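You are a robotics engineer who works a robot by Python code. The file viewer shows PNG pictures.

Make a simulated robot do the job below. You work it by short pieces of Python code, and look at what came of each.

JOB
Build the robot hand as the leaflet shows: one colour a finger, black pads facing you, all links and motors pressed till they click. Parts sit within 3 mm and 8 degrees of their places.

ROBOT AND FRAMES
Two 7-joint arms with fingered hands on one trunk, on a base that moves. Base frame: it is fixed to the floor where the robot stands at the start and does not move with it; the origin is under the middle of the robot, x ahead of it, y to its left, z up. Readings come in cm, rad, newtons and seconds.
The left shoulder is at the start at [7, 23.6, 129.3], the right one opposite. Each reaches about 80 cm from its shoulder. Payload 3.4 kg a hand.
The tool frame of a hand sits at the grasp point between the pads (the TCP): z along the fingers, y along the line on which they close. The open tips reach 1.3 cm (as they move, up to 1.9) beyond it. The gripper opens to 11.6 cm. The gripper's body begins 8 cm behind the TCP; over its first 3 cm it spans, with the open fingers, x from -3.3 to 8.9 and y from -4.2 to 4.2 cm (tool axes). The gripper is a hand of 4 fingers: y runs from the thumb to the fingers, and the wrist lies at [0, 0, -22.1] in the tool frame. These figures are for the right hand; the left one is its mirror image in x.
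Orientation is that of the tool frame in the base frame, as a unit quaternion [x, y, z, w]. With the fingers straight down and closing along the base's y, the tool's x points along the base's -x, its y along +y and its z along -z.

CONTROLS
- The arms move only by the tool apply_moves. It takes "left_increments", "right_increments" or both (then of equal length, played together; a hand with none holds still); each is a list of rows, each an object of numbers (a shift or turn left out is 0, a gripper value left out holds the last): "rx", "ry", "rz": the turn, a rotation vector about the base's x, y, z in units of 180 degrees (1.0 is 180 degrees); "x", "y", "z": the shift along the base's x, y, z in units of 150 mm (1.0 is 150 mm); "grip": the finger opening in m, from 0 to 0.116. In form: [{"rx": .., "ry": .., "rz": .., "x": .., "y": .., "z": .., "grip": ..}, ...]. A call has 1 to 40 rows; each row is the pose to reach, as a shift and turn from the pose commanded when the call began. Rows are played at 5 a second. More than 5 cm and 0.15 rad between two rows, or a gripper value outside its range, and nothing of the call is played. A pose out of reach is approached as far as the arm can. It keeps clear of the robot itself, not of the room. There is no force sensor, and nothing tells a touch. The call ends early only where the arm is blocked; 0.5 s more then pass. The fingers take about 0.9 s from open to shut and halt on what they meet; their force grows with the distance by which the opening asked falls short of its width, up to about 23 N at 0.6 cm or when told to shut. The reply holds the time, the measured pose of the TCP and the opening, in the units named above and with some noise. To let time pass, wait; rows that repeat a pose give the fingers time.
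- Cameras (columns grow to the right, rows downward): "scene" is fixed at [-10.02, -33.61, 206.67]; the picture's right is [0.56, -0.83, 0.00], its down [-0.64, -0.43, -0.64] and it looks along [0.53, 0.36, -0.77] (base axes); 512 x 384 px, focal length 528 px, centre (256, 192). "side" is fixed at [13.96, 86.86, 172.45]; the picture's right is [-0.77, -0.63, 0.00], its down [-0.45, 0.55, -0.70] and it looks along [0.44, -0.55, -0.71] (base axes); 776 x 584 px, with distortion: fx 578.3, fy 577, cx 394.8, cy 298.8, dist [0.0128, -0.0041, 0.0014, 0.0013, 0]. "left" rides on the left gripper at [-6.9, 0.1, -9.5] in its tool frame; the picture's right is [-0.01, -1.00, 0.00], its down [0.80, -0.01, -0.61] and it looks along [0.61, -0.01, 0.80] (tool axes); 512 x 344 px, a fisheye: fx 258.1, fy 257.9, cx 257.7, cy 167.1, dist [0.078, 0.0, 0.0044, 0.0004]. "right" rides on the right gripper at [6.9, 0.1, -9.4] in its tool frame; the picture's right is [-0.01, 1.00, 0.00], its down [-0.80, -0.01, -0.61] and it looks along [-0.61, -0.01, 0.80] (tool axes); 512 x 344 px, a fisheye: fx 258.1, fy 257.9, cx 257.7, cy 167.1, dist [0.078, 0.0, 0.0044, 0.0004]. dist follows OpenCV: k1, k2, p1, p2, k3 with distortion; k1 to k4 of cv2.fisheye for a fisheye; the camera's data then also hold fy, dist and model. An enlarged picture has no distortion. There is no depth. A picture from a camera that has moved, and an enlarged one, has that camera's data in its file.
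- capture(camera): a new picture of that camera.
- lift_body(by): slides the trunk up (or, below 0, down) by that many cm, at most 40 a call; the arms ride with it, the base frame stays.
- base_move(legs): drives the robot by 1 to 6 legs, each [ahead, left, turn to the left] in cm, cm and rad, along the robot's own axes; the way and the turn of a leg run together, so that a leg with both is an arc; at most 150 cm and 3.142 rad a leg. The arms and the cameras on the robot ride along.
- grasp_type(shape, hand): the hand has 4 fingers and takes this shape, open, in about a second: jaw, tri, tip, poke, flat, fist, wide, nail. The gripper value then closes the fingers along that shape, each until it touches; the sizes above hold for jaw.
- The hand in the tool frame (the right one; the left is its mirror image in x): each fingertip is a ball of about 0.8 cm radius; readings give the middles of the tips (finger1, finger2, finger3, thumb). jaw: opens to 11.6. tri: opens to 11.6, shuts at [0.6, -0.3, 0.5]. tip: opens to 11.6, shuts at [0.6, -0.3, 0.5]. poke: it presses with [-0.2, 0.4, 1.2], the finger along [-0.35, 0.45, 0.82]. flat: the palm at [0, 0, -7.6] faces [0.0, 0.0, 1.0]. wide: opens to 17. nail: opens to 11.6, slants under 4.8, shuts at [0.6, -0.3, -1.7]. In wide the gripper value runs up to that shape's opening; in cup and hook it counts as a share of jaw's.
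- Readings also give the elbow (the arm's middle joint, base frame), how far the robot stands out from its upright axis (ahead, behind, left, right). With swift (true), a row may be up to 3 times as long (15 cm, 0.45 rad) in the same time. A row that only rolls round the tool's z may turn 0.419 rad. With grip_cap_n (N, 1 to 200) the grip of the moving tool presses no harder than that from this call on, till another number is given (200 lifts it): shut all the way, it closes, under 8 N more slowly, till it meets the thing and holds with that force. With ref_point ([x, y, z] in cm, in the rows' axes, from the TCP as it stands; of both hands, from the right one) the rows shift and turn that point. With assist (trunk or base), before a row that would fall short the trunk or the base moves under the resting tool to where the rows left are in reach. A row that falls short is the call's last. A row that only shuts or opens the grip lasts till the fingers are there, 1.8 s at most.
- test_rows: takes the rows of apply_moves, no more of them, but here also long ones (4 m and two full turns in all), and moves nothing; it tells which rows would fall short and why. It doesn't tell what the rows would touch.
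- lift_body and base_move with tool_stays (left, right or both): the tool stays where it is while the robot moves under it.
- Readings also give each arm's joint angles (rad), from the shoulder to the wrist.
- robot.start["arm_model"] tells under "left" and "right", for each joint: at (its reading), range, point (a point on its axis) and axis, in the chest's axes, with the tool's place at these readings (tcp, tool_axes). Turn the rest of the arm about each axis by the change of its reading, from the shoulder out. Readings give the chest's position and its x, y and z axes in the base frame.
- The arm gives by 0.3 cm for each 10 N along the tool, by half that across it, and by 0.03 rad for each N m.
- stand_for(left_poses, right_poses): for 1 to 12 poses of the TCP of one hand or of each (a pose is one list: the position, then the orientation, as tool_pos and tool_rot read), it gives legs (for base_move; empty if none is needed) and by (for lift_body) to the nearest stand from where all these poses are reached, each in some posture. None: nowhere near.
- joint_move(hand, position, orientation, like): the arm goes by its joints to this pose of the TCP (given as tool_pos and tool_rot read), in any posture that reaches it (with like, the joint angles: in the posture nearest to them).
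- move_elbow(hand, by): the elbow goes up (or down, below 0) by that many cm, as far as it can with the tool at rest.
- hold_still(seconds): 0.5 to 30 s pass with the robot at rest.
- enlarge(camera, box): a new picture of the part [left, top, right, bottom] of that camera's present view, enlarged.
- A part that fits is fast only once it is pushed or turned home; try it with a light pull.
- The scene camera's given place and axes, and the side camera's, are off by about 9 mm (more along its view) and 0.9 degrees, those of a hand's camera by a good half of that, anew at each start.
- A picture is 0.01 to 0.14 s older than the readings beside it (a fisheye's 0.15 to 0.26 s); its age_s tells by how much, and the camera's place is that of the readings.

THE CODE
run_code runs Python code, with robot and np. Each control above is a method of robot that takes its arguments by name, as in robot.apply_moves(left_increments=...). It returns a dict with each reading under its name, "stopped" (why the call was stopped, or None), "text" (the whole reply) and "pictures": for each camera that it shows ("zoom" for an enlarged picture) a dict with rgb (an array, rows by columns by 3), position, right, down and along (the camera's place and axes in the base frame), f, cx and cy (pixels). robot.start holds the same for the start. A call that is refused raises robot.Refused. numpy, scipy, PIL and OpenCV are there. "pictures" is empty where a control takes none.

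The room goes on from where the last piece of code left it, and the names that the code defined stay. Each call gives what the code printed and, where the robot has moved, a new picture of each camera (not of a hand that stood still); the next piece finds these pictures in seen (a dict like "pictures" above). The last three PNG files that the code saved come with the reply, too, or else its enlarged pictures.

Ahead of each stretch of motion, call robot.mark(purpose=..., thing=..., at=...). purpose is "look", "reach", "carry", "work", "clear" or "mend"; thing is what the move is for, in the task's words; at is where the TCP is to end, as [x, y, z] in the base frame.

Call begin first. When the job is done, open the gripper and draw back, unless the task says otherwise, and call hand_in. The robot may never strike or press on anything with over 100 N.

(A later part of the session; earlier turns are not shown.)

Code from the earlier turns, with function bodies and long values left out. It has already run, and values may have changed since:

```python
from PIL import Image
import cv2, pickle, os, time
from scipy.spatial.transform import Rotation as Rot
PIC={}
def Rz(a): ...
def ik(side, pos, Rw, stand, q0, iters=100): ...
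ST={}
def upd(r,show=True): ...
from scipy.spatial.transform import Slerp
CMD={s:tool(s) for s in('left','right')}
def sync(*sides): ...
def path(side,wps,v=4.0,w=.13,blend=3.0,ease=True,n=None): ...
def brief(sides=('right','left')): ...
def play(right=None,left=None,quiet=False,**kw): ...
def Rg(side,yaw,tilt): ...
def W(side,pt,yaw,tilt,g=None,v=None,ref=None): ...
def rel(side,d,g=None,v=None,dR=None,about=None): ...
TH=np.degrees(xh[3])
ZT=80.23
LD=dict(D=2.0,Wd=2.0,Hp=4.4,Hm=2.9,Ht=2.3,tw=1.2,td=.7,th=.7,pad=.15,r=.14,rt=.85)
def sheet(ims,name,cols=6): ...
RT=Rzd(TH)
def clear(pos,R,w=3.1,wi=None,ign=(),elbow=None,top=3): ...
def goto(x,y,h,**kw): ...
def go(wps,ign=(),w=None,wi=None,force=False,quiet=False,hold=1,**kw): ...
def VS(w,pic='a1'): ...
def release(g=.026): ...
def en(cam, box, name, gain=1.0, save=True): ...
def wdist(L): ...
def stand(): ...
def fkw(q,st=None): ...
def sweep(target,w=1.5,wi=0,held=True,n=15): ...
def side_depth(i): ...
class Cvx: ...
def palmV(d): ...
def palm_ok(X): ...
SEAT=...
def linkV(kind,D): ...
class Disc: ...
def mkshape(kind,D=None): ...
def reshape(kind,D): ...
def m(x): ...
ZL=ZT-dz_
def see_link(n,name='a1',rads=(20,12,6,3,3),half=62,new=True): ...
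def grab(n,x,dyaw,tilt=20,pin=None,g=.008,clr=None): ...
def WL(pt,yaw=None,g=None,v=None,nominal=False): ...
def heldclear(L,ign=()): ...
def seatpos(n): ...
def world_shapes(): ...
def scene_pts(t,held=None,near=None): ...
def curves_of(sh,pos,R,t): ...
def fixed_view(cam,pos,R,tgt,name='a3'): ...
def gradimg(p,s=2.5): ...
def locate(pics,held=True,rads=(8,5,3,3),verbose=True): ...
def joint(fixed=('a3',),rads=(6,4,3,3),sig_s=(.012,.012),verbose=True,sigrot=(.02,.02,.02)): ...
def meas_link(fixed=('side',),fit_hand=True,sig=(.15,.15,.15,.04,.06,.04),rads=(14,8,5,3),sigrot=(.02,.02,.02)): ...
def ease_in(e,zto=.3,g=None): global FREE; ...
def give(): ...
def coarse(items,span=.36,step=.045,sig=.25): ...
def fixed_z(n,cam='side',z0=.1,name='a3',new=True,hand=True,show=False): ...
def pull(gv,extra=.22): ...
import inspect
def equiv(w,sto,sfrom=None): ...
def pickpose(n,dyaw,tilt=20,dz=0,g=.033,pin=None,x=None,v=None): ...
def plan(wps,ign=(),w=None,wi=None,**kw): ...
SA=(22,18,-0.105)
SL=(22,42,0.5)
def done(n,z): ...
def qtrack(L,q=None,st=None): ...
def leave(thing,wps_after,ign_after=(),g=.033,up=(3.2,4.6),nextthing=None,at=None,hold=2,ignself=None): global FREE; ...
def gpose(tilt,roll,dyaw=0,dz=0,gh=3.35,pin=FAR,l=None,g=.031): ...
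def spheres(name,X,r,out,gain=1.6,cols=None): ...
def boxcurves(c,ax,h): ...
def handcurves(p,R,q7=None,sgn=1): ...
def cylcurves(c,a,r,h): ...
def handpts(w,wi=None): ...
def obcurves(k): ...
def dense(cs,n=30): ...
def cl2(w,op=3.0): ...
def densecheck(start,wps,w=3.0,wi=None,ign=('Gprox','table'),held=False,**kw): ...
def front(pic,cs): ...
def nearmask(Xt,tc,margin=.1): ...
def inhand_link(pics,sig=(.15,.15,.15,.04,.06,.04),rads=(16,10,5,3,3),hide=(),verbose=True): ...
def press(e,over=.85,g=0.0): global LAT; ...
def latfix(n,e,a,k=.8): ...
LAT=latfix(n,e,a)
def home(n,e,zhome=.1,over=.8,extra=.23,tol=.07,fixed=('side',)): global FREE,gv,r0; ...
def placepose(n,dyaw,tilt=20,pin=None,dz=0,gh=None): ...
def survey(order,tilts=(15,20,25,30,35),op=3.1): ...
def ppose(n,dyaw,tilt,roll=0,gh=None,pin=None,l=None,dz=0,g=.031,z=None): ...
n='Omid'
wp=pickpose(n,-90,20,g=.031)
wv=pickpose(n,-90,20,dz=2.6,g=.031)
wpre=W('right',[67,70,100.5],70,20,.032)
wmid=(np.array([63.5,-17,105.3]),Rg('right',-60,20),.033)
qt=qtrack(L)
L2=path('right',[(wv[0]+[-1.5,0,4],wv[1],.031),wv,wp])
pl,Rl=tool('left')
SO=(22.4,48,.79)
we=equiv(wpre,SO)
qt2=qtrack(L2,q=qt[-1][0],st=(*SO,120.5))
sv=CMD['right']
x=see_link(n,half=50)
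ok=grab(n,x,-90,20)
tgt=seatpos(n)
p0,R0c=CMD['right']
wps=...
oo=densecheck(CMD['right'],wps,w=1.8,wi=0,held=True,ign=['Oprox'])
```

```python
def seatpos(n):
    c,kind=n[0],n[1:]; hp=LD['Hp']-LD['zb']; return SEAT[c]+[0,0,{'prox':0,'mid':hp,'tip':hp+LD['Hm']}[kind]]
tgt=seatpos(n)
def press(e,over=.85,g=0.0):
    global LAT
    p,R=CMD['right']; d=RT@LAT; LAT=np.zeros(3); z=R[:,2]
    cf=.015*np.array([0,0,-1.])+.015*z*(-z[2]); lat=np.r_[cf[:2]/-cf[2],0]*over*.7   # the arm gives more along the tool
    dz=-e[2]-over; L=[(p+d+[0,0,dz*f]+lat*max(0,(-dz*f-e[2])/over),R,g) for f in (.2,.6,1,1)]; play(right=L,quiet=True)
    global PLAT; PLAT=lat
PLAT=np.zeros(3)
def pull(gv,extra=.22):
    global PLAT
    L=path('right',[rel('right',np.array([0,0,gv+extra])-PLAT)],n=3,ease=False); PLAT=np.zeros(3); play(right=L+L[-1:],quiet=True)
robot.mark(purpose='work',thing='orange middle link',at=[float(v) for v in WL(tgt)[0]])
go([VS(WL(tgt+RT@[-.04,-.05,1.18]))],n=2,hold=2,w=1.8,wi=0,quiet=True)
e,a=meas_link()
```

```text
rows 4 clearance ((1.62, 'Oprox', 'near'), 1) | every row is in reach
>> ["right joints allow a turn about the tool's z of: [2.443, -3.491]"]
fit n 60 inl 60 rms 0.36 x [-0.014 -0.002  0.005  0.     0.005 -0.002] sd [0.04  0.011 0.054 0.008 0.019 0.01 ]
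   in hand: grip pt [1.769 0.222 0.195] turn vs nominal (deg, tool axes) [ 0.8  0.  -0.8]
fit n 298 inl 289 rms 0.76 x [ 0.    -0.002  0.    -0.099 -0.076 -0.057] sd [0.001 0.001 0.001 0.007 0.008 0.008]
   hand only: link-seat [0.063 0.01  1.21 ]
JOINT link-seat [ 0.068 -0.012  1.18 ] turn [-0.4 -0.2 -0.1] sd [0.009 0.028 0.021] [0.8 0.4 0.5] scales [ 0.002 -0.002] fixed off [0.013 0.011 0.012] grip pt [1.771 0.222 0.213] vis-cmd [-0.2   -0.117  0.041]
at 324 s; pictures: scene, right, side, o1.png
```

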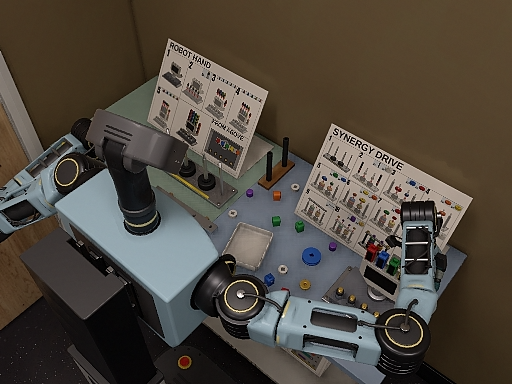

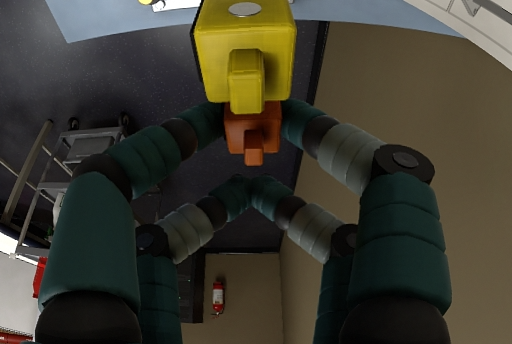

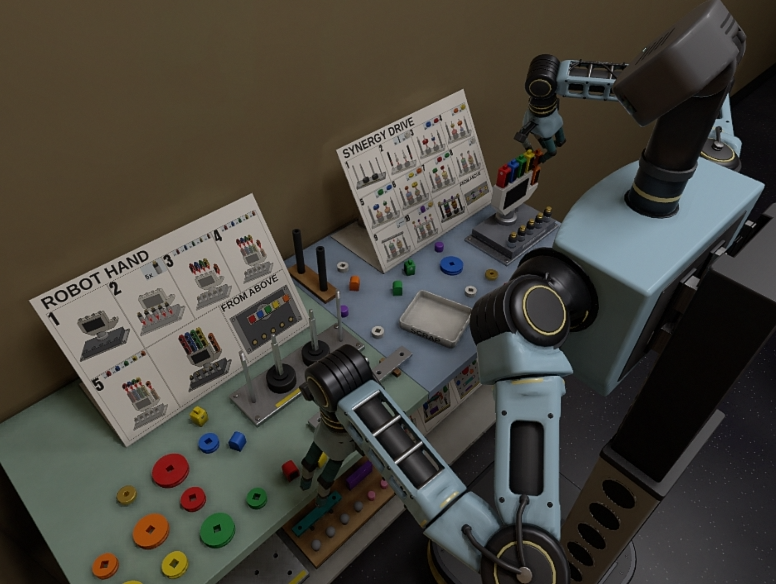

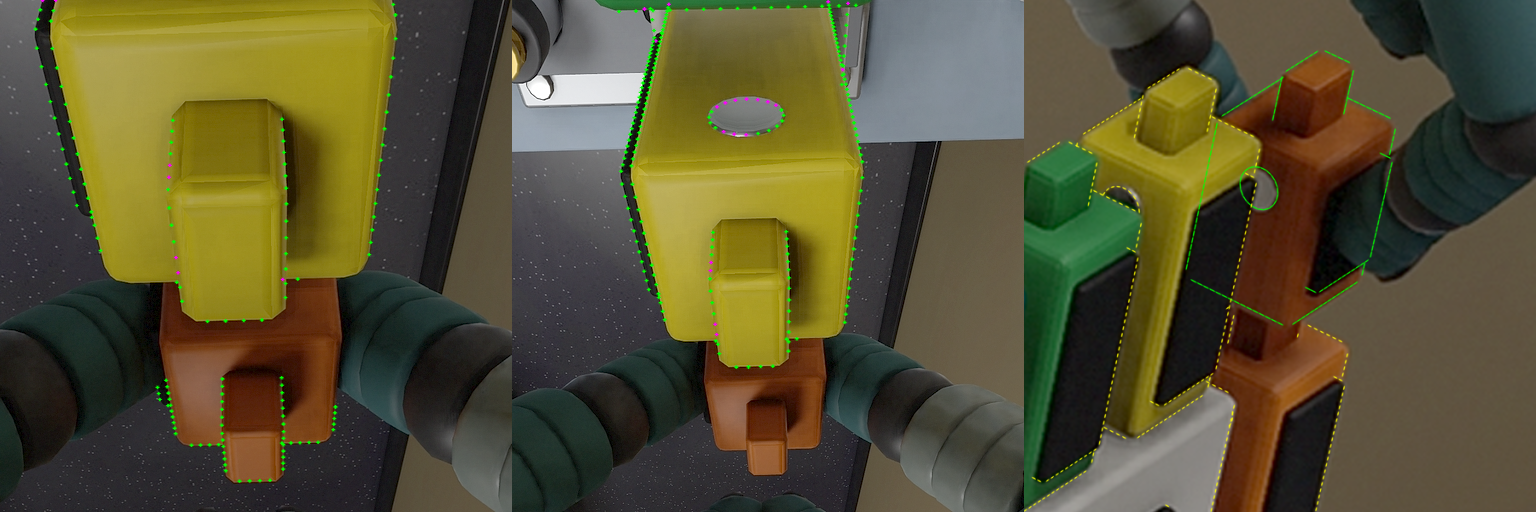

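```python
ease_in(e); e,a=meas_link(); print('give',give()); fixed_z(n,z0=.3)
```

```text
>> ["right joints allow a turn about the tool's z of: [2.443, -3.491]"]
fit n 15 inl 15 rms 0.28 x [-0.015 -0.02  -0.008  0.008  0.005 -0.   ] sd [0.077 0.033 0.108 0.021 0.035 0.032]
   in hand: grip pt [1.756 0.202 0.204] turn vs nominal (deg, tool axes) [ 1.3 -0.2 -0.7]
fit n 276 inl 270 rms 0.82 x [-0.    -0.001  0.    -0.028 -0.255  0.035] sd [0.001 0.001 0.001 0.007 0.006 0.008]
   hand only: link-seat [0.04  0.013 0.424]
JOINT link-seat [0.057 0.024 0.441] turn [-0.4  0.   0.1] sd [0.012 0.037 0.028] [0.7 0.4 0.7] scales [-0.009 -0.004] fixed off [0.013 0.011 0.009] grip pt [1.769 0.206 0.164] vis-cmd [-0.115 -0.116  0.14 ]
give 0.09860040386689661
   side z of Omid: 0.247 +-0.022 (u 0.041, n 50)
at 325 s; pictures: scene, right, side, o1.png
```

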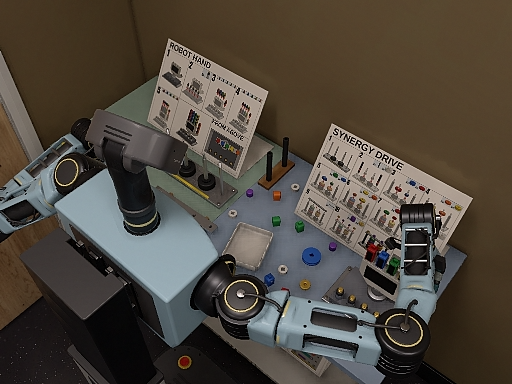

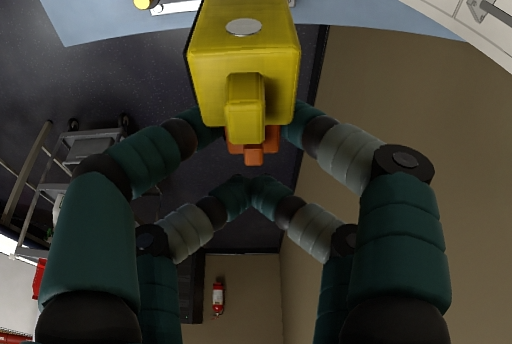

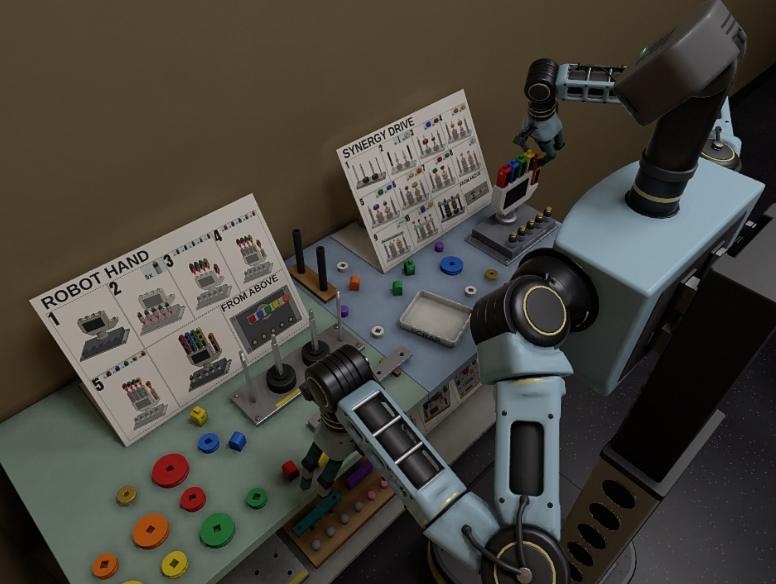

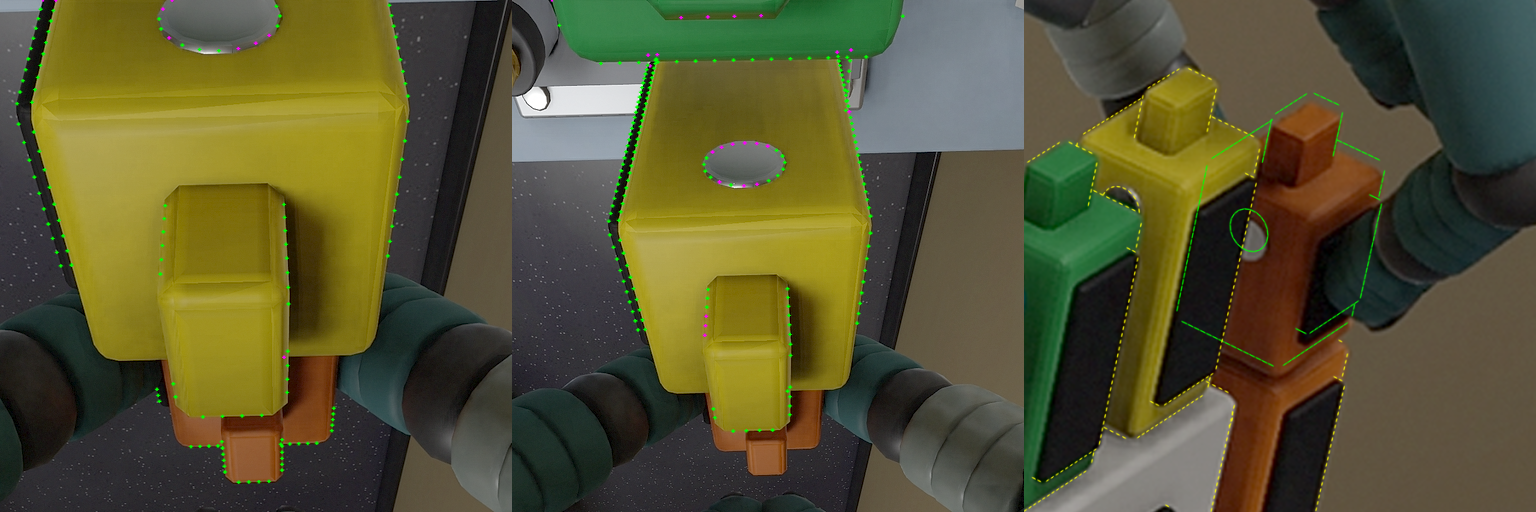

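```python
def home2(n,zeq,zhome=.09,over=.85,up=.22,tol=.06,hand=True):
    """zeq: height the link would have if free, at the present command"""
    r0=np.array(ST['right_tool_pos'])-CMD['right'][0]
    press([0,0,zeq-zhome],over=over)
    z1=fixed_z(n,z0=zhome); g1=(np.array(ST['right_tool_pos'])-CMD['right'][0]-r0)[2]; print('PRESS reading give',round(g1,2),'z',round(z1,3),'w',ST['right_width'])
    ims=[fixed_view('side',seatpos(n)+[0,0,z1],RT,seatpos(n))]; en('right',[185,25,325,175],'p1',save=False)
    if abs(z1-zhome)>tol or g1<.45: print('NOT HOME?'); sheet(ims,'o1',cols=1); return None
    pull(over,up)
    z2=fixed_z(n,z0=zhome); g2=(np.array(ST['right_tool_pos'])-CMD['right'][0]-r0)[2]; print('PULL reading give',round(g2,2),'z',round(z2,3))
    ims.append(fixed_view('side',seatpos(n)+[0,0,z2],RT,seatpos(n))); en('right',[185,25,325,175],'p2',save=False)
    ims+=[cv2.resize((255*(PIC[k]['rgb']/255.)**(1/1.4)).astype(np.uint8),(512,512)) for k in('p1','p2')]
    sheet(ims,'o1',cols=2); return z2
z=home2(n,.27)
```

```text
>> ["right joints allow a turn about the tool's z of: [2.443, -3.491]"]
   side z of Omid: 0.130 +-0.023 (u -0.003, n 46)
PRESS reading give 0.87 z 0.13 w 1.64
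>> ["right joints allow a turn about the tool's z of: [2.443, -3.491]"]
   side z of Omid: 0.138 +-0.022 (u -0.002, n 48)
PULL reading give -0.16 z 0.138
at 327 s; pictures: scene, side, o1.png
```

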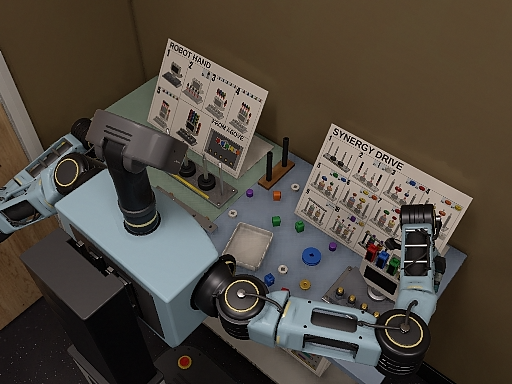

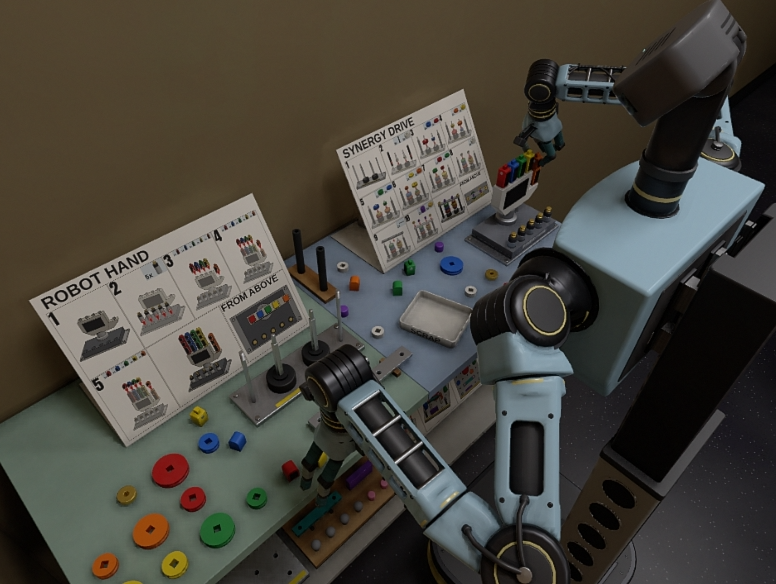

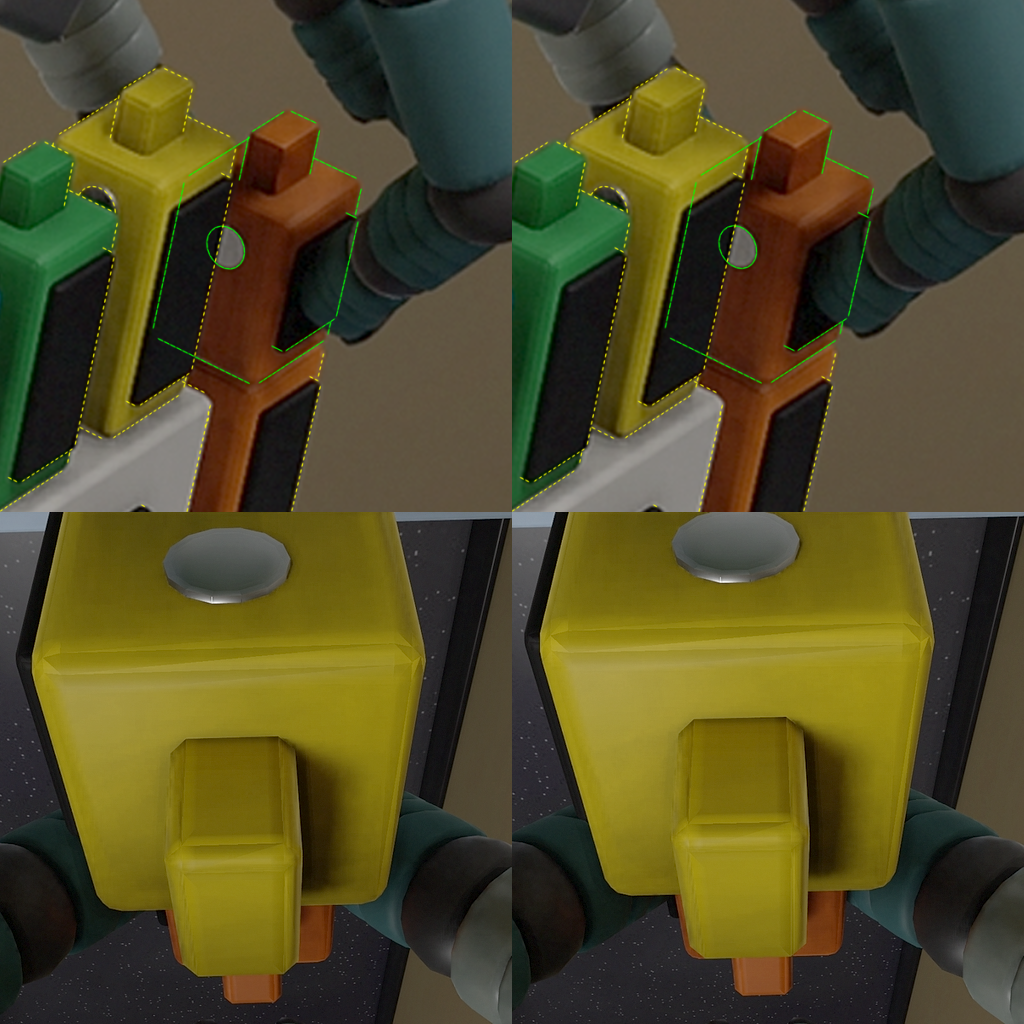

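```python
done('Omid',.135)
todo=[('Rmid',27,SA),('Bmid',32,SA),('Gmid',11,SA),('Ymid',25,SL),('Otip',25,SA),('Rtip',25,SL),('Btip',25,SL),('Gtip',25,SA),('Ytip',25,SL)]
qL=np.array(ST['right_joint angles'])
def reach(w,st,q0):
    q=q0.copy(); x0,R0_,_=fkw(q,st); sl=Slerp([0,1],Rot.from_matrix([R0_,w[1]]))
    for f in np.linspace(.1,1,10): q,er,el=ik('right',x0*(1-f)+w[0]*f,sl([f]).as_matrix()[0],st,q)
    sh=np.array([st[0],st[1],0])+Rz(st[2])@[6.9,-23.6,0]+[0,0,st[3]]
    return q.round(2),round(er,2),round(float(np.linalg.norm(w[0]+w[1]@[0,0,-22.1]-sh)),1)
for cz,dx in((120.5,0),(126,0),(120.5,-6)):
    print('chest',cz,'dx',dx)
    for n_,t,st in todo:
        s=(st[0]+(dx if st==SA else 0),st[1],st[2],cz); sa=(SA[0]+dx,SA[1],SA[2],cz)
        print('  ',n_,'pick',*reach(pickpose(n_,-90,t),s,np.array([1.6,.7,-1.7,1.9,1.3,-1.4,0.5])),'seat',*reach(placepose(n_,-90,t),sa,qL))
```

```text
chest 120.5 dx 0
   Rmid pick [ 1.43  1.06 -2.23  2.46  0.37 -1.04 -0.16] 0.0 24.9 seat [ 1.75  0.9  -1.71  1.8   1.37 -1.9   0.83] 0.0 40.5
   Bmid pick [ 1.56  0.98 -2.27  2.27  0.93 -0.5  -1.35] 0.0 29.8 seat [ 1.75  0.93 -1.74  1.8   1.29 -1.94  0.79] 0.0 40.4
   Gmid pick [ 1.23  0.21 -1.53  1.03  1.49 -1.42  2.85] 0.0 53.1 seat [ 1.75  1.16 -1.67  1.73  1.49 -1.73  0.54] 0.01 41.9
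   Ymid pick [ 1.4   0.21 -1.89  1.16  1.08 -1.11 -0.05] 0.0 51.4 seat [ 1.77  1.12 -1.73  1.76  1.29 -1.83  0.57] 0.01 41.3
   Otip pick [ 1.32 -0.02 -1.81  0.91  1.36 -0.82 -1.24] 0.02 54.4 seat [ 1.72  1.2  -1.76  1.71  1.23 -1.72  0.48] 0.0 42.2
   Rtip pick [ 1.25  0.03 -1.73  1.22  1.48 -1.72  1.95] 0.0 50.6 seat [ 1.79  0.92 -1.68  1.79  1.41 -1.93  0.8 ] 0.0 40.7
   Btip pick [ 1.42  0.3  -1.95  1.57  0.94 -1.16  0.1 ] 0.0 44.8 seat [ 1.79  0.99 -1.69  1.78  1.38 -1.91  0.72] 0.0 40.7
   Gtip pick [ 1.42  0.33 -1.94  1.53  1.2  -0.76 -1.04] 0.0 45.6 seat [ 1.8   1.06 -1.7   1.77  1.35 -1.9   0.63] 0.01 41.0
   Ytip pick [ 1.41  0.44 -1.93  1.65  1.85 -1.16  2.98] 1.43 43.3 seat [ 1.81  1.12 -1.7   1.75  1.32 -1.88  0.55] 0.01 41.5
chest 126 dx 0
   Rmid pick [ 1.31  0.95 -2.28  2.3   0.22 -0.97 -0.04] 0.0 29.0 seat [ 1.66  0.9  -1.77  1.8   1.29 -1.8   0.87] 0.0 40.5
   Bmid pick [ 1.48  0.85 -2.37  2.12  0.68 -0.37 -1.13] 0.0 33.4 seat [ 1.66  0.93 -1.8   1.8   1.22 -1.83  0.84] 0.02 40.5
   Gmid pick [ 1.13  0.13 -1.54  0.85  1.44 -1.34  2.75] 0.0 55.0 seat [ 1.66  1.17 -1.72  1.74  1.43 -1.6   0.56] 0.0 41.7
   Ymid pick [ 1.29  0.14 -1.92  0.99  1.04 -1.01 -0.07] 0.0 53.5 seat [ 1.67  1.12 -1.78  1.76  1.24 -1.71  0.62] 0.0 41.3
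   Otip pick [ 1.19 -0.13 -1.83  0.67  1.4  -0.72 -1.37] 0.0 56.4 seat [ 1.62  1.18 -1.81  1.69  1.19 -1.6   0.53] 0.0 42.6
   Rtip pick [ 1.14 -0.04 -1.77  1.05  1.4  -1.63  1.88] 0.0 52.8 seat [ 1.7   0.92 -1.74  1.8   1.34 -1.82  0.84] 0.0 40.4
   Btip pick [ 1.32  0.24 -2.    1.44  0.87 -1.06  0.12] 0.0 47.3 seat [ 1.7   1.   -1.74  1.8   1.32 -1.8   0.76] 0.02 40.4
   Gtip pick [ 1.34  0.26 -2.02  1.39  1.16 -0.64 -1.04] 0.01 48.0 seat [ 1.71  1.07 -1.75  1.79  1.29 -1.78  0.68] 0.01 40.7
   Ytip pick [ 1.03  0.43 -1.61  1.52  1.53 -1.33  2.98] 0.49 45.9 seat [ 1.71  1.13 -1.76  1.76  1.26 -1.76  0.6 ] 0.0 41.2
chest 120.5 dx -6
   Rmid pick [ 1.46  0.98 -2.13  2.28  0.56 -0.96 -0.26] 0.0 29.5 seat [ 1.73  0.72 -1.72  1.48  1.34 -1.85  0.7 ] 0.0 46.4
   Bmid pick [ 1.56  0.88 -2.19  2.06  1.26 -0.47 -1.61] 0.01 34.7 seat [ 1.74  0.75 -1.75  1.49  1.26 -1.87  0.66] 0.0 46.4
   Gmid pick [ 1.27 -0.15 -1.51  0.31  1.53 -1.43  2.48] 0.61 58.7 seat [ 1.72  0.95 -1.67  1.42  1.48 -1.7   0.44] 0.0 47.6
   Ymid pick [ 1.4   0.21 -1.89  1.16  1.08 -1.11 -0.05] 0.0 51.4 seat [ 1.74  0.92 -1.73  1.45  1.29 -1.77  0.48] 0.0 47.0
   Otip pick [ 1.21 -0.38 -1.64  0.05  1.59 -0.83 -1.85] 2.56 59.7 seat [ 1.7   0.98 -1.76  1.4   1.25 -1.67  0.4 ] 0.01 47.8
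   Rtip pick [ 1.25  0.03 -1.73  1.22  1.48 -1.72  1.95] 0.0 50.6 seat [ 1.77  0.74 -1.69  1.47  1.38 -1.88  0.67] 0.0 46.6
   Btip pick [ 1.42  0.3  -1.95  1.57  0.94 -1.16  0.1 ] 0.0 44.8 seat [ 1.77  0.8  -1.7   1.47  1.35 -1.86  0.6 ] 0.0 46.6
   Gtip pick [ 1.36  0.22 -1.85  1.2   1.39 -0.77 -1.35] 0.01 50.9 seat [ 1.78  0.86 -1.71  1.46  1.33 -1.84  0.53] 0.0 46.8
   Ytip pick [ 1.41  0.44 -1.93  1.65  1.85 -1.16  2.98] 1.43 43.3 seat [ 1.78  0.91 -1.72  1.44  1.31 -1.82  0.45] 0.0 47.2
at 327 s; pictures: none, as the robot has not moved
```

```python
p0,R0c=CMD['right']
print([clear(p0+[0,0,dz],R0c,3.3,top=2) for dz in(0,1,2,3,4,5.5)])
robot.mark(purpose='clear',thing='orange middle link',at=[float(v) for v in p0+[0,0,5.5]])
release(.033)
upd(robot.lift_body(by=5.5),False); sync(); brief(('right',)); FREE=np.zeros(3)
fixed_z('Omid',hand=False)
n='Rmid'; TILT=28
wp=pickpose(n,-90,TILT,g=.031); wv=pickpose(n,-90,TILT,dz=2.6,g=.031)
p0,R0c=CMD['right']
wps=[(p0+RT@[-4,3,2.5],Rg('right',-85,21),.033),(np.array([56,-12,101.]),Rg('right',-30,25),.032),(wv[0]+[0,-.5,5],wv[1],.031),wv]
L=plan(wps+[wp],ign=[n]); qt=qtrack(L)
for (a,b,g),t in zip(L,qt): print(a,t,clear(a,b,3.2,elbow=t[2],ign=[n],top=1))
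```

```text
[[(0.43, 'Omid', 'near'), (1.55, 'Oprox', 'near')], [(0.43, 'Omid', 'near'), (2.24, 'Oprox', 'near')], [(0.78, 'Omid', 'near'), (2.37, 'Yprox', 'near')], [(1.54, 'Omid', 'near'), (2.37, 'Yprox', 'near')], [(2.24, 'Omid', 'near'), (2.44, 'Yprox', 'near')], [(2.98, 'Yprox', 'near'), (3.44, 'Omid', 'near')]]
>> ["right joints allow a turn about the tool's z of: [2.443, -3.491]"]
right pos [ 64.37 -31.85 103.22] err [0. 0. 0.] roterr deg [0. 0. 0.] w 3.51 
   tips [[1.91, 2.53, 0.41], [-1.83, 2.36, 0.45], [-1.9, -2.44, 0.36], [1.78, -2.45, 0.33]] 
   q [1.735, 1.222, -1.826, 1.716, 1.295, -1.609, 0.49] elbow [35.83, -32.51, 127.01]
t 330.0 base [22.3, 17.85, -0.11] chest [22.33, 17.52, 125.94] stopped None
   side z of Omid: 0.135 +-0.021 (u -0.013, n 74)
rows 18 clearance ((0.71, 'Bmid', 'idle'), 17) | right hand would fall short: row 9, 10, 11, 12, 13, 14, 15, 16, 17 (row 9: joint 4 at its end (1 is at the shoulder); short by 1.7 cm and 0.087 rad; another posture of the arm reaches the last pose; with assist the robot looks for a place from which the rows are in reach)
wdist 21.0 40.3
[ 63.132 -30.718 104.059] (array([ 1.76,  1.27, -1.82,  1.81,  1.28, -1.64,  0.46]), np.float64(0.0), array([ 34., -33., 127.])) [(2.47, 'Yprox', 'near')]
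[ 60.93  -28.461 105.392] (array([ 1.79,  1.34, -1.81,  1.98,  1.27, -1.68,  0.42]), np.float64(0.0), array([ 33., -33., 127.])) [(2.94, 'Yprox', 'near')]
[ 60.042 -26.232 105.077] (array([ 1.79,  1.37, -1.82,  2.1 ,  1.24, -1.66,  0.39]), np.float64(0.0), array([ 32., -33., 127.])) [(3.49, 'Gprox', 'near')]
[ 59.41  -24.008 104.44 ] (array([ 1.78,  1.39, -1.83,  2.2 ,  1.21, -1.64,  0.35]), np.float64(0.0), array([ 31., -33., 127.])) [(3.72, 'Gprox', 'near')]
[ 58.779 -21.785 103.803] (array([ 1.77,  1.39, -1.84,  2.29,  1.17, -1.61,  0.31]), np.float64(0.0), array([ 31., -33., 127.])) [(3.82, 'Gprox', 'idle')]
[ 58.147 -19.561 103.166] (array([ 1.76,  1.39, -1.86,  2.37,  1.13, -1.58,  0.27]), np.float64(0.0), array([ 31., -33., 126.])) [(3.93, 'Bprox', 'idle')]
[ 57.516 -17.338 102.529] (array([ 1.74,  1.39, -1.88,  2.44,  1.08, -1.54,  0.23]), np.float64(0.0), array([ 31., -33., 126.])) [(4.19, 'Rprox', 'idle')]
[ 56.885 -15.115 101.892] (array([ 1.72,  1.37, -1.89,  2.49,  1.03, -1.51,  0.19]), np.float64(0.24), array([ 32., -33., 126.])) [(4.76, 'Rprox', 'idle')]
[ 56.257 -12.898 101.241] (array([ 1.7 ,  1.35, -1.92,  2.49,  0.97, -1.48,  0.15]), np.float64(2.51), array([ 32., -33., 126.])) [(6.26, 'Rprox', 'idle')]
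[ 55.769 -10.963 100.032] (array([ 1.67,  1.34, -1.95,  2.49,  0.89, -1.43,  0.1 ]), np.float64(4.21), array([ 33., -33., 126.])) [(7.78, 'Rprox', 'idle')]
[55.384 -9.233 98.417] (array([ 1.63,  1.33, -2.  ,  2.49,  0.79, -1.37,  0.04]), np.float64(5.21), array([ 33., -33., 125.])) [(8.38, 'Rprox', 'idle')]
[54.998 -7.502 96.801] (array([ 1.58,  1.3 , -2.04,  2.49,  0.69, -1.3 , -0.01]), np.float64(5.61), array([ 33., -33., 125.])) [(8.93, 'palm', 'idle')]
[54.613 -5.772 95.186] (array([ 1.54,  1.27, -2.09,  2.49,  0.6 , -1.24, -0.07]), np.float64(5.35), array([ 34., -33., 124.])) [(9.55, 'seat0', 'idle')]
[54.227 -4.042 93.571] (array([ 1.5 ,  1.22, -2.13,  2.49,  0.51, -1.17, -0.13]), np.float64(4.41), array([ 35., -32., 124.])) [(9.45, 'Bmid', 'near')]
[53.842 -2.311 91.956] (array([ 1.46,  1.17, -2.17,  2.49,  0.44, -1.11, -0.18]), np.float64(2.89), array([ 36., -32., 123.])) [(7.39, 'Bmid', 'near')]
[53.619 -1.143 89.345] (array([ 1.39,  1.1 , -2.2 ,  2.48,  0.34, -1.05, -0.18]), np.float64(0.0), array([ 38., -31., 122.])) [(4.81, 'Bmid', 'near')]
[53.614 -0.819 85.396] (array([ 1.29,  1.02, -2.22,  2.37,  0.23, -1.01, -0.1 ]), np.float64(0.0), array([ 39., -30., 120.])) [(2.2, 'Bmid', 'idle')]
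[53.614 -0.787 83.4  ] (array([ 1.25,  0.98, -2.22,  2.31,  0.18, -0.99, -0.06]), np.float64(0.0), array([ 40., -29., 119.])) [(0.67, 'Bmid', 'idle')]
at 330 s; pictures: scene, right, left, side, 683_zoom.png
```

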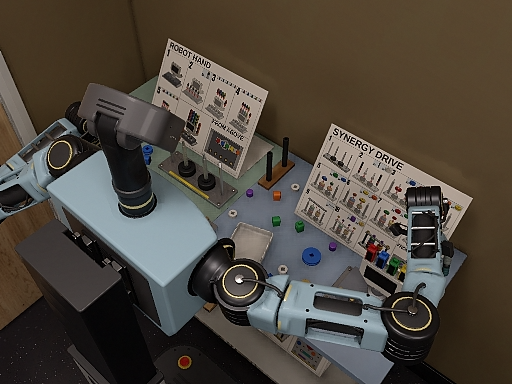

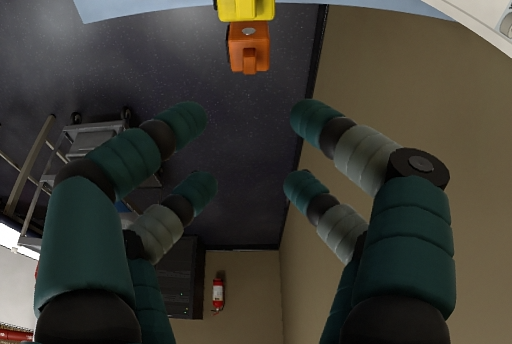

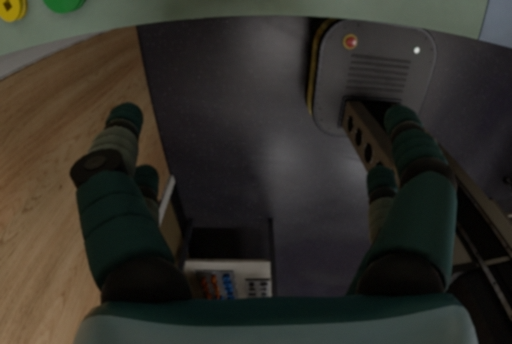

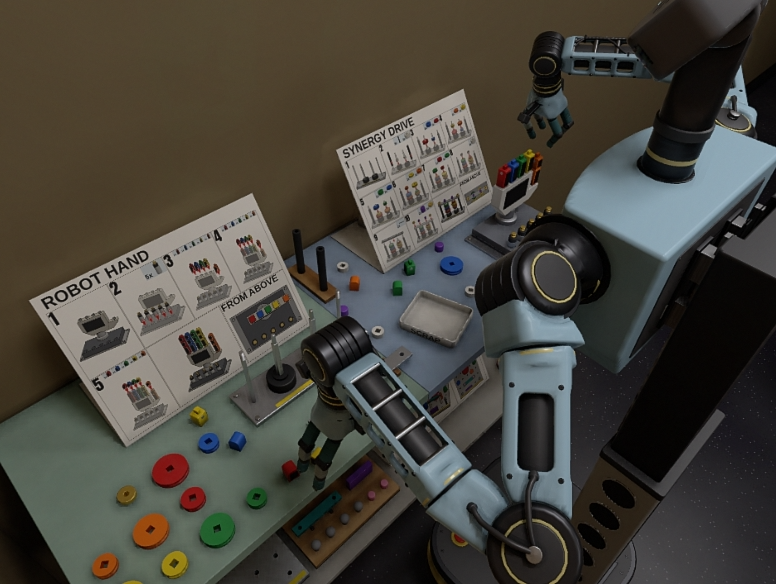

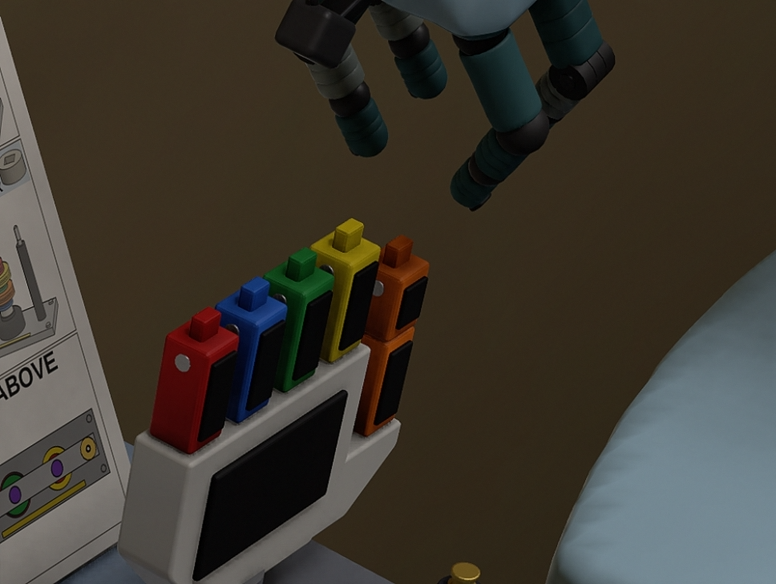

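```python
wps=[(p0+RT@[-1.5,3,2.5],Rg('right',-87,21),.033),(np.array([63,-13,105.]),Rg('right',-48,24),.032),(np.array([62.5,-3,98.]),Rg('right',-15,26),.032),(wv[0]+[2,0,4],wv[1],.031),wv]
L=plan(wps+[wp],ign=[n]); qt=qtrack(L)
for (a,b,g),t,d in zip(L,qt,wdist(L)): print(a,t[0],d,clear(a,b,3.2,elbow=t[2],ign=[n],top=1))
```

```text
rows 18 clearance ((0.71, 'Bmid', 'idle'), 17) | every row is in reach
wdist 25.3 40.9
[ 63.883 -30.582 104.232] [ 1.76  1.24 -1.82  1.78  1.29 -1.64  0.46] 40.9 [(2.62, 'Yprox', 'near')]
[ 63.201 -27.912 105.588] [ 1.79  1.25 -1.81  1.89  1.29 -1.67  0.43] 38.4 [(2.82, 'Yprox', 'near')]
[ 63.128 -24.965 105.548] [ 1.79  1.24 -1.81  1.99  1.27 -1.66  0.41] 36.3 [(2.77, 'Gprox', 'near')]
[ 63.096 -21.998 105.412] [ 1.78  1.22 -1.81  2.07  1.26 -1.65  0.39] 34.5 [(2.66, 'Bprox', 'near')]
[ 63.064 -19.032 105.276] [ 1.78  1.18 -1.81  2.14  1.24 -1.63  0.37] 32.9 [(2.66, 'Rprox', 'near')]
[ 63.033 -16.065 105.14 ] [ 1.78  1.14 -1.81  2.19  1.22 -1.61  0.34] 31.6 [(3.76, 'Rprox', 'near')]
[ 62.991 -13.194 104.819] [ 1.77  1.09 -1.82  2.24  1.2  -1.59  0.32] 30.5 [(4.54, 'Rprox', 'idle')]
[ 62.892 -10.841 103.489] [ 1.74  1.05 -1.84  2.28  1.15 -1.54  0.28] 29.5 [(3.93, 'Rprox', 'idle')]
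[ 62.78   -8.608 101.926] [ 1.71  1.02 -1.86  2.3   1.08 -1.49  0.24] 28.8 [(4.28, 'Rprox', 'idle')]
[ 62.669  -6.376 100.363] [ 1.68  0.97 -1.89  2.32  1.02 -1.43  0.2 ] 28.5 [(5.9, 'Rprox', 'idle')]
[62.557 -4.143 98.8  ] [ 1.65  0.93 -1.92  2.32  0.95 -1.38  0.15] 28.3 [(7.3, 'Rprox', 'idle')]
[61.697 -2.747 97.07 ] [ 1.61  0.92 -1.96  2.35  0.86 -1.32  0.1 ] 27.7 [(8.1, 'Rprox', 'idle')]
[60.063 -2.217 95.168] [ 1.58  0.96 -2.03  2.4   0.75 -1.24  0.03] 26.5 [(8.91, 'Rprox', 'idle')]
[58.425 -1.691 93.265] [ 1.54  1.   -2.1   2.43  0.63 -1.17 -0.04] 25.7 [(8.55, 'Bmid', 'near')]
[56.787 -1.164 91.362] [ 1.51  1.03 -2.16  2.44  0.51 -1.09 -0.12] 25.3 [(6.24, 'Bmid', 'near')]
[55.105 -0.808 88.929] [ 1.45  1.03 -2.23  2.43  0.38 -1.02 -0.15] 25.7 [(3.97, 'Bmid', 'near')]
[53.749 -0.787 85.35 ] [ 1.34  0.99 -2.26  2.36  0.23 -1.   -0.07] 27.3 [(2.2, 'Bmid', 'idle')]
[53.614 -0.787 83.4  ] [ 1.29  0.96 -2.26  2.31  0.18 -0.98 -0.03] 28.8 [(0.67, 'Bmid', 'idle')]
at 330 s; pictures: scene, side
```

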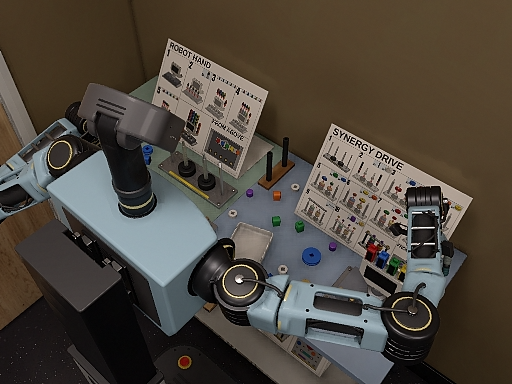

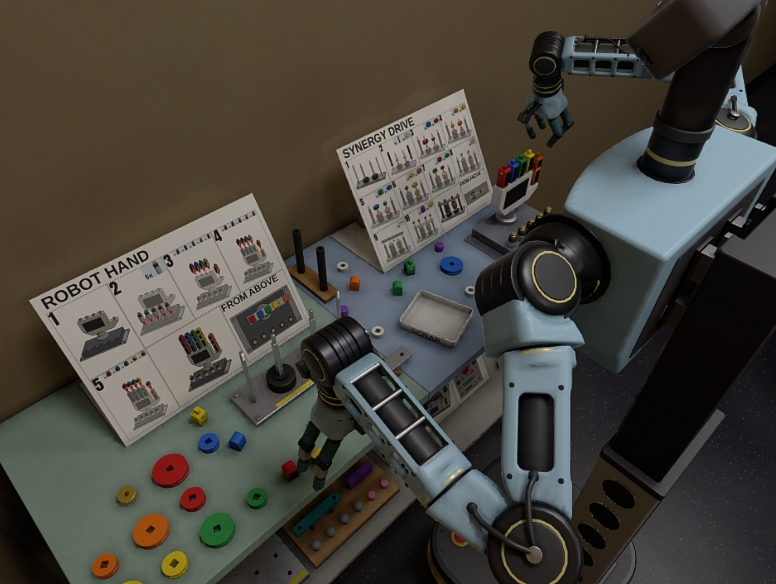

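```python
wps[3]=(wv[0]+[2.8,0,3.6],wv[1],.031)
robot.mark(purpose='reach',thing='red middle link',at=[float(v) for v in wp[0]])
go(wps,ign=[n],hold=2)
x=see_link(n,half=50); print(x)
```

```text
rows 20 clearance ((2.58, 'Bmid', 'near'), 17) | every row is in reach
>> ["right joints allow a turn about the tool's z of: [4.887, -3.142]"]
right pos [53.88 -0.6  85.8 ] err [ 0.27  0.19 -0.2 ] roterr deg [-0.04 -0.05 -0.11] w 3.01 
   tips [[1.93, 2.29, 0.5], [-1.83, 2.36, 0.45], [-1.91, -2.39, 0.57], [1.83, -2.32, 0.48]] 
   q [1.279, 1.0, -2.187, 2.368, 0.244, -1.03, -0.106] elbow [39.45, -29.92, 119.67]
t 334.2 base [22.3, 17.85, -0.11] chest [22.31, 17.62, 126.24] stopped None
fit n 178 inl 174 rms 0.53 x [ 52.009  -1.152  80.051 106.434] sd [0.013 0.003 0.015 0.227]
[ 52.009  -1.152  80.051 106.434]
at 334 s; pictures: scene, right, side, o1.png
```

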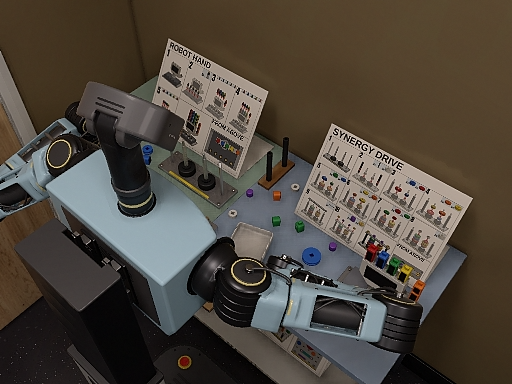

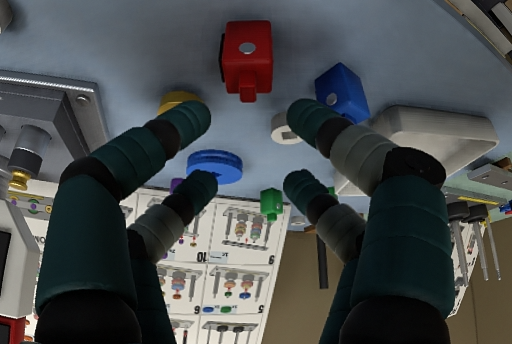

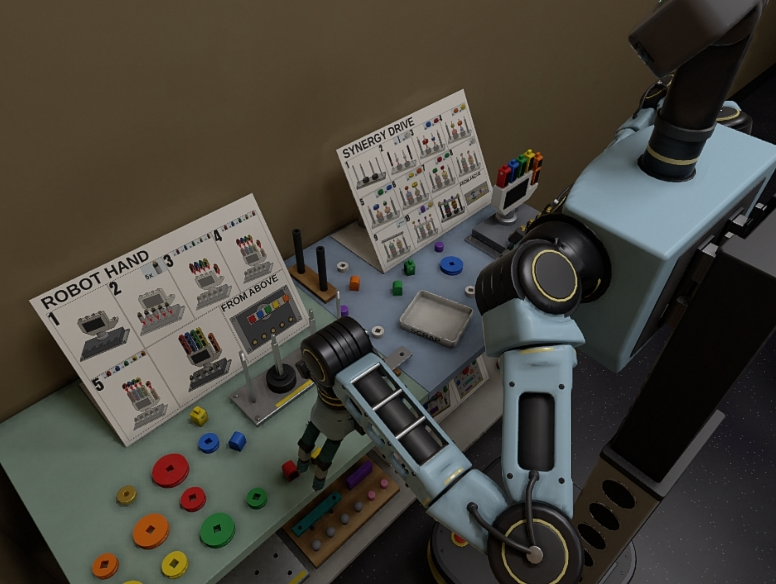

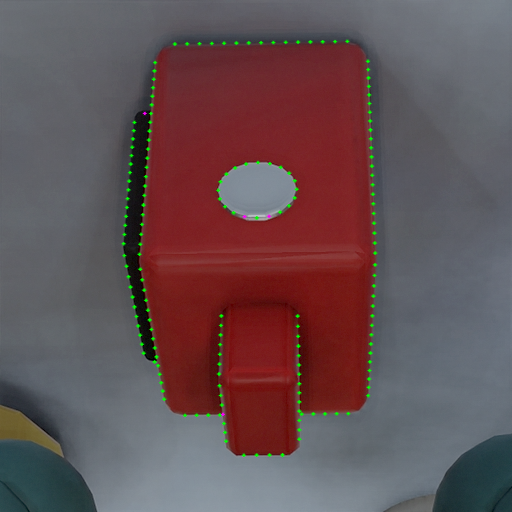

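```python
ok=grab(n,x,-90,TILT); assert ok
tgt=seatpos(n); robot.mark(purpose='carry',thing='red middle link',at=[float(v) for v in WL(tgt,nominal=True)[0]])
p0,R0c=CMD['right']
wps=[(p0+[.3,0,2.6],R0c,0.0,2.5),(p0+[3.2,0,6.2],R0c,0.0),(np.array([62.5,-3,98.]),Rg('right',-20,TILT),0.),WL(tgt+RT@[-1,5,2.6],yaw=TH+20,nominal=True),WL(tgt+RT@[0,.5,2.6],nominal=True),WL(tgt+[0,0,1.5],nominal=True,v=2)]
oo=densecheck(CMD['right'],wps,w=1.8,wi=0,held=True,ign=['table'])
for o in oo: print(o)
assert min(o[1][0] for o in oo)>.6 and min(o[2][0] for o in oo)>.45
go(wps,w=1.8,wi=0,hold=2)
e,a=meas_link()
```

```text
move [-0.369 -0.169 -2.547]
rows 2 clearance ((0.81, 'Bmid', 'idle'), 1) | every row is in reach
>> ["right joints allow a turn about the tool's z of: [4.887, -3.142]"]
>> ["right joints allow a turn about the tool's z of: [4.887, -3.142]"]
width 1.34 [[1.92, 1.81, 0.5], [-1.86, 0.65, 0.16], [-1.91, -0.4, 0.12], [1.84, -1.43, 0.39]]
(array([53.4, -1. , 84.7]), (2.4, 'Bmid', 'idle'), (3.69, 'Bmid'))
(array([54.7, -1. , 87.4]), (2.94, 'Bmid', 'near'), (3.61, 'Bmid'))
(array([56.7, -1.1, 90.1]), (3.94, 'Bmid', 'near'), (5.38, 'Bmid'))
(array([58. , -1.5, 91.8]), (5.98, 'Bmid', 'near'), (7.01, 'Bmid'))
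(array([59.2, -1.9, 93.5]), (7.89, 'Bmid', 'near'), (8.69, 'disc9'))
(array([60.5, -2.3, 95.2]), (9.42, 'Rprox', 'idle'), (10.38, 'disc9'))
(array([61.7, -2.7, 96.9]), (8.85, 'Rprox', 'idle'), (11.99, 'seat0'))
(array([62.6, -3.5, 98.3]), (8.35, 'Rprox', 'idle'), (11.57, 'palm'))
(array([63.1, -4.8, 99.4]), (7.71, 'Rprox', 'idle'), (10.34, 'palm'))
(array([ 63.5,  -6.2, 100.5]), (7.15, 'Rprox', 'idle'), (9.23, 'palm'))
(array([ 63.9,  -7.6, 101.5]), (6.09, 'Rprox', 'idle'), (8.17, 'Rprox'))
(array([ 64.4,  -9. , 102.6]), (5.24, 'Rprox', 'idle'), (6.86, 'Rprox'))
(array([ 64.8, -10.3, 103.6]), (4.74, 'Rprox', 'idle'), (5.59, 'Rprox'))
(array([ 65.2, -11.7, 104.7]), (4.6, 'Rprox', 'idle'), (4.57, 'Rprox'))
(array([ 65.6, -13.1, 105.7]), (4.66, 'Rprox', 'idle'), (3.93, 'Rprox'))
(array([ 65.7, -14.7, 105.9]), (4.27, 'Rprox', 'near'), (2.91, 'Rprox'))
(array([ 65.8, -16.4, 105.9]), (3.42, 'Rprox', 'near'), (1.96, 'Rprox'))
(array([ 65.8, -17.9, 105.6]), (2.83, 'Rprox', 'near'), (1.43, 'Rprox'))
(array([ 65.7, -18.4, 104.8]), (2.17, 'Rprox', 'near'), (0.71, 'Rprox'))
rows 21 clearance ((2.17, 'Rprox', 'near'), 18) | every row is in reach
>> ["right joints allow a turn about the tool's z of: [2.094, -3.84]"]
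right pos [ 65.72 -18.31 105.02] err [-0.01  0.13  0.18] roterr deg [-0.05 -0.27 -0.22] w 1.32 
   tips [[1.92, 1.81, 0.5], [-1.86, 0.65, 0.16], [-1.91, -0.4, 0.12], [1.84, -1.43, 0.39]] 
   q [1.662, 0.88, -1.726, 1.815, 1.299, -1.859, 0.888] elbow [43.89, -27.95, 127.25]
t 340.5 base [22.3, 17.85, -0.11] chest [22.35, 17.52, 126.09] stopped None
fit n 65 inl 57 rms 1.01 x [-0.119  0.098 -0.06   0.003 -0.027 -0.017] sd [0.023 0.011 0.044 0.015 0.014 0.013]
   in hand: grip pt [1.761 0.168 0.39 ] turn vs nominal (deg, tool axes) [ 0.2 -1.5 -1. ]
fit n 437 inl 436 rms 0.67 x [-0.    -0.001  0.001 -0.042 -0.137 -0.132] sd [0.001 0.001 0.001 0.016 0.025 0.028]
   hand only: link-seat [ 0.1   -0.05   1.678]
JOINT link-seat [0.075 0.008 1.701] turn [-0.7  1.7  0.1] sd [0.008 0.023 0.018] [0.5 0.3 0.6] scales [-0.005  0.002] fixed off [ 0.018  0.016 -0.004] grip pt [1.766 0.195 0.356] vis-cmd [0.01  0.092 0.068]
at 341 s; pictures: scene, right, side, o1.png
```

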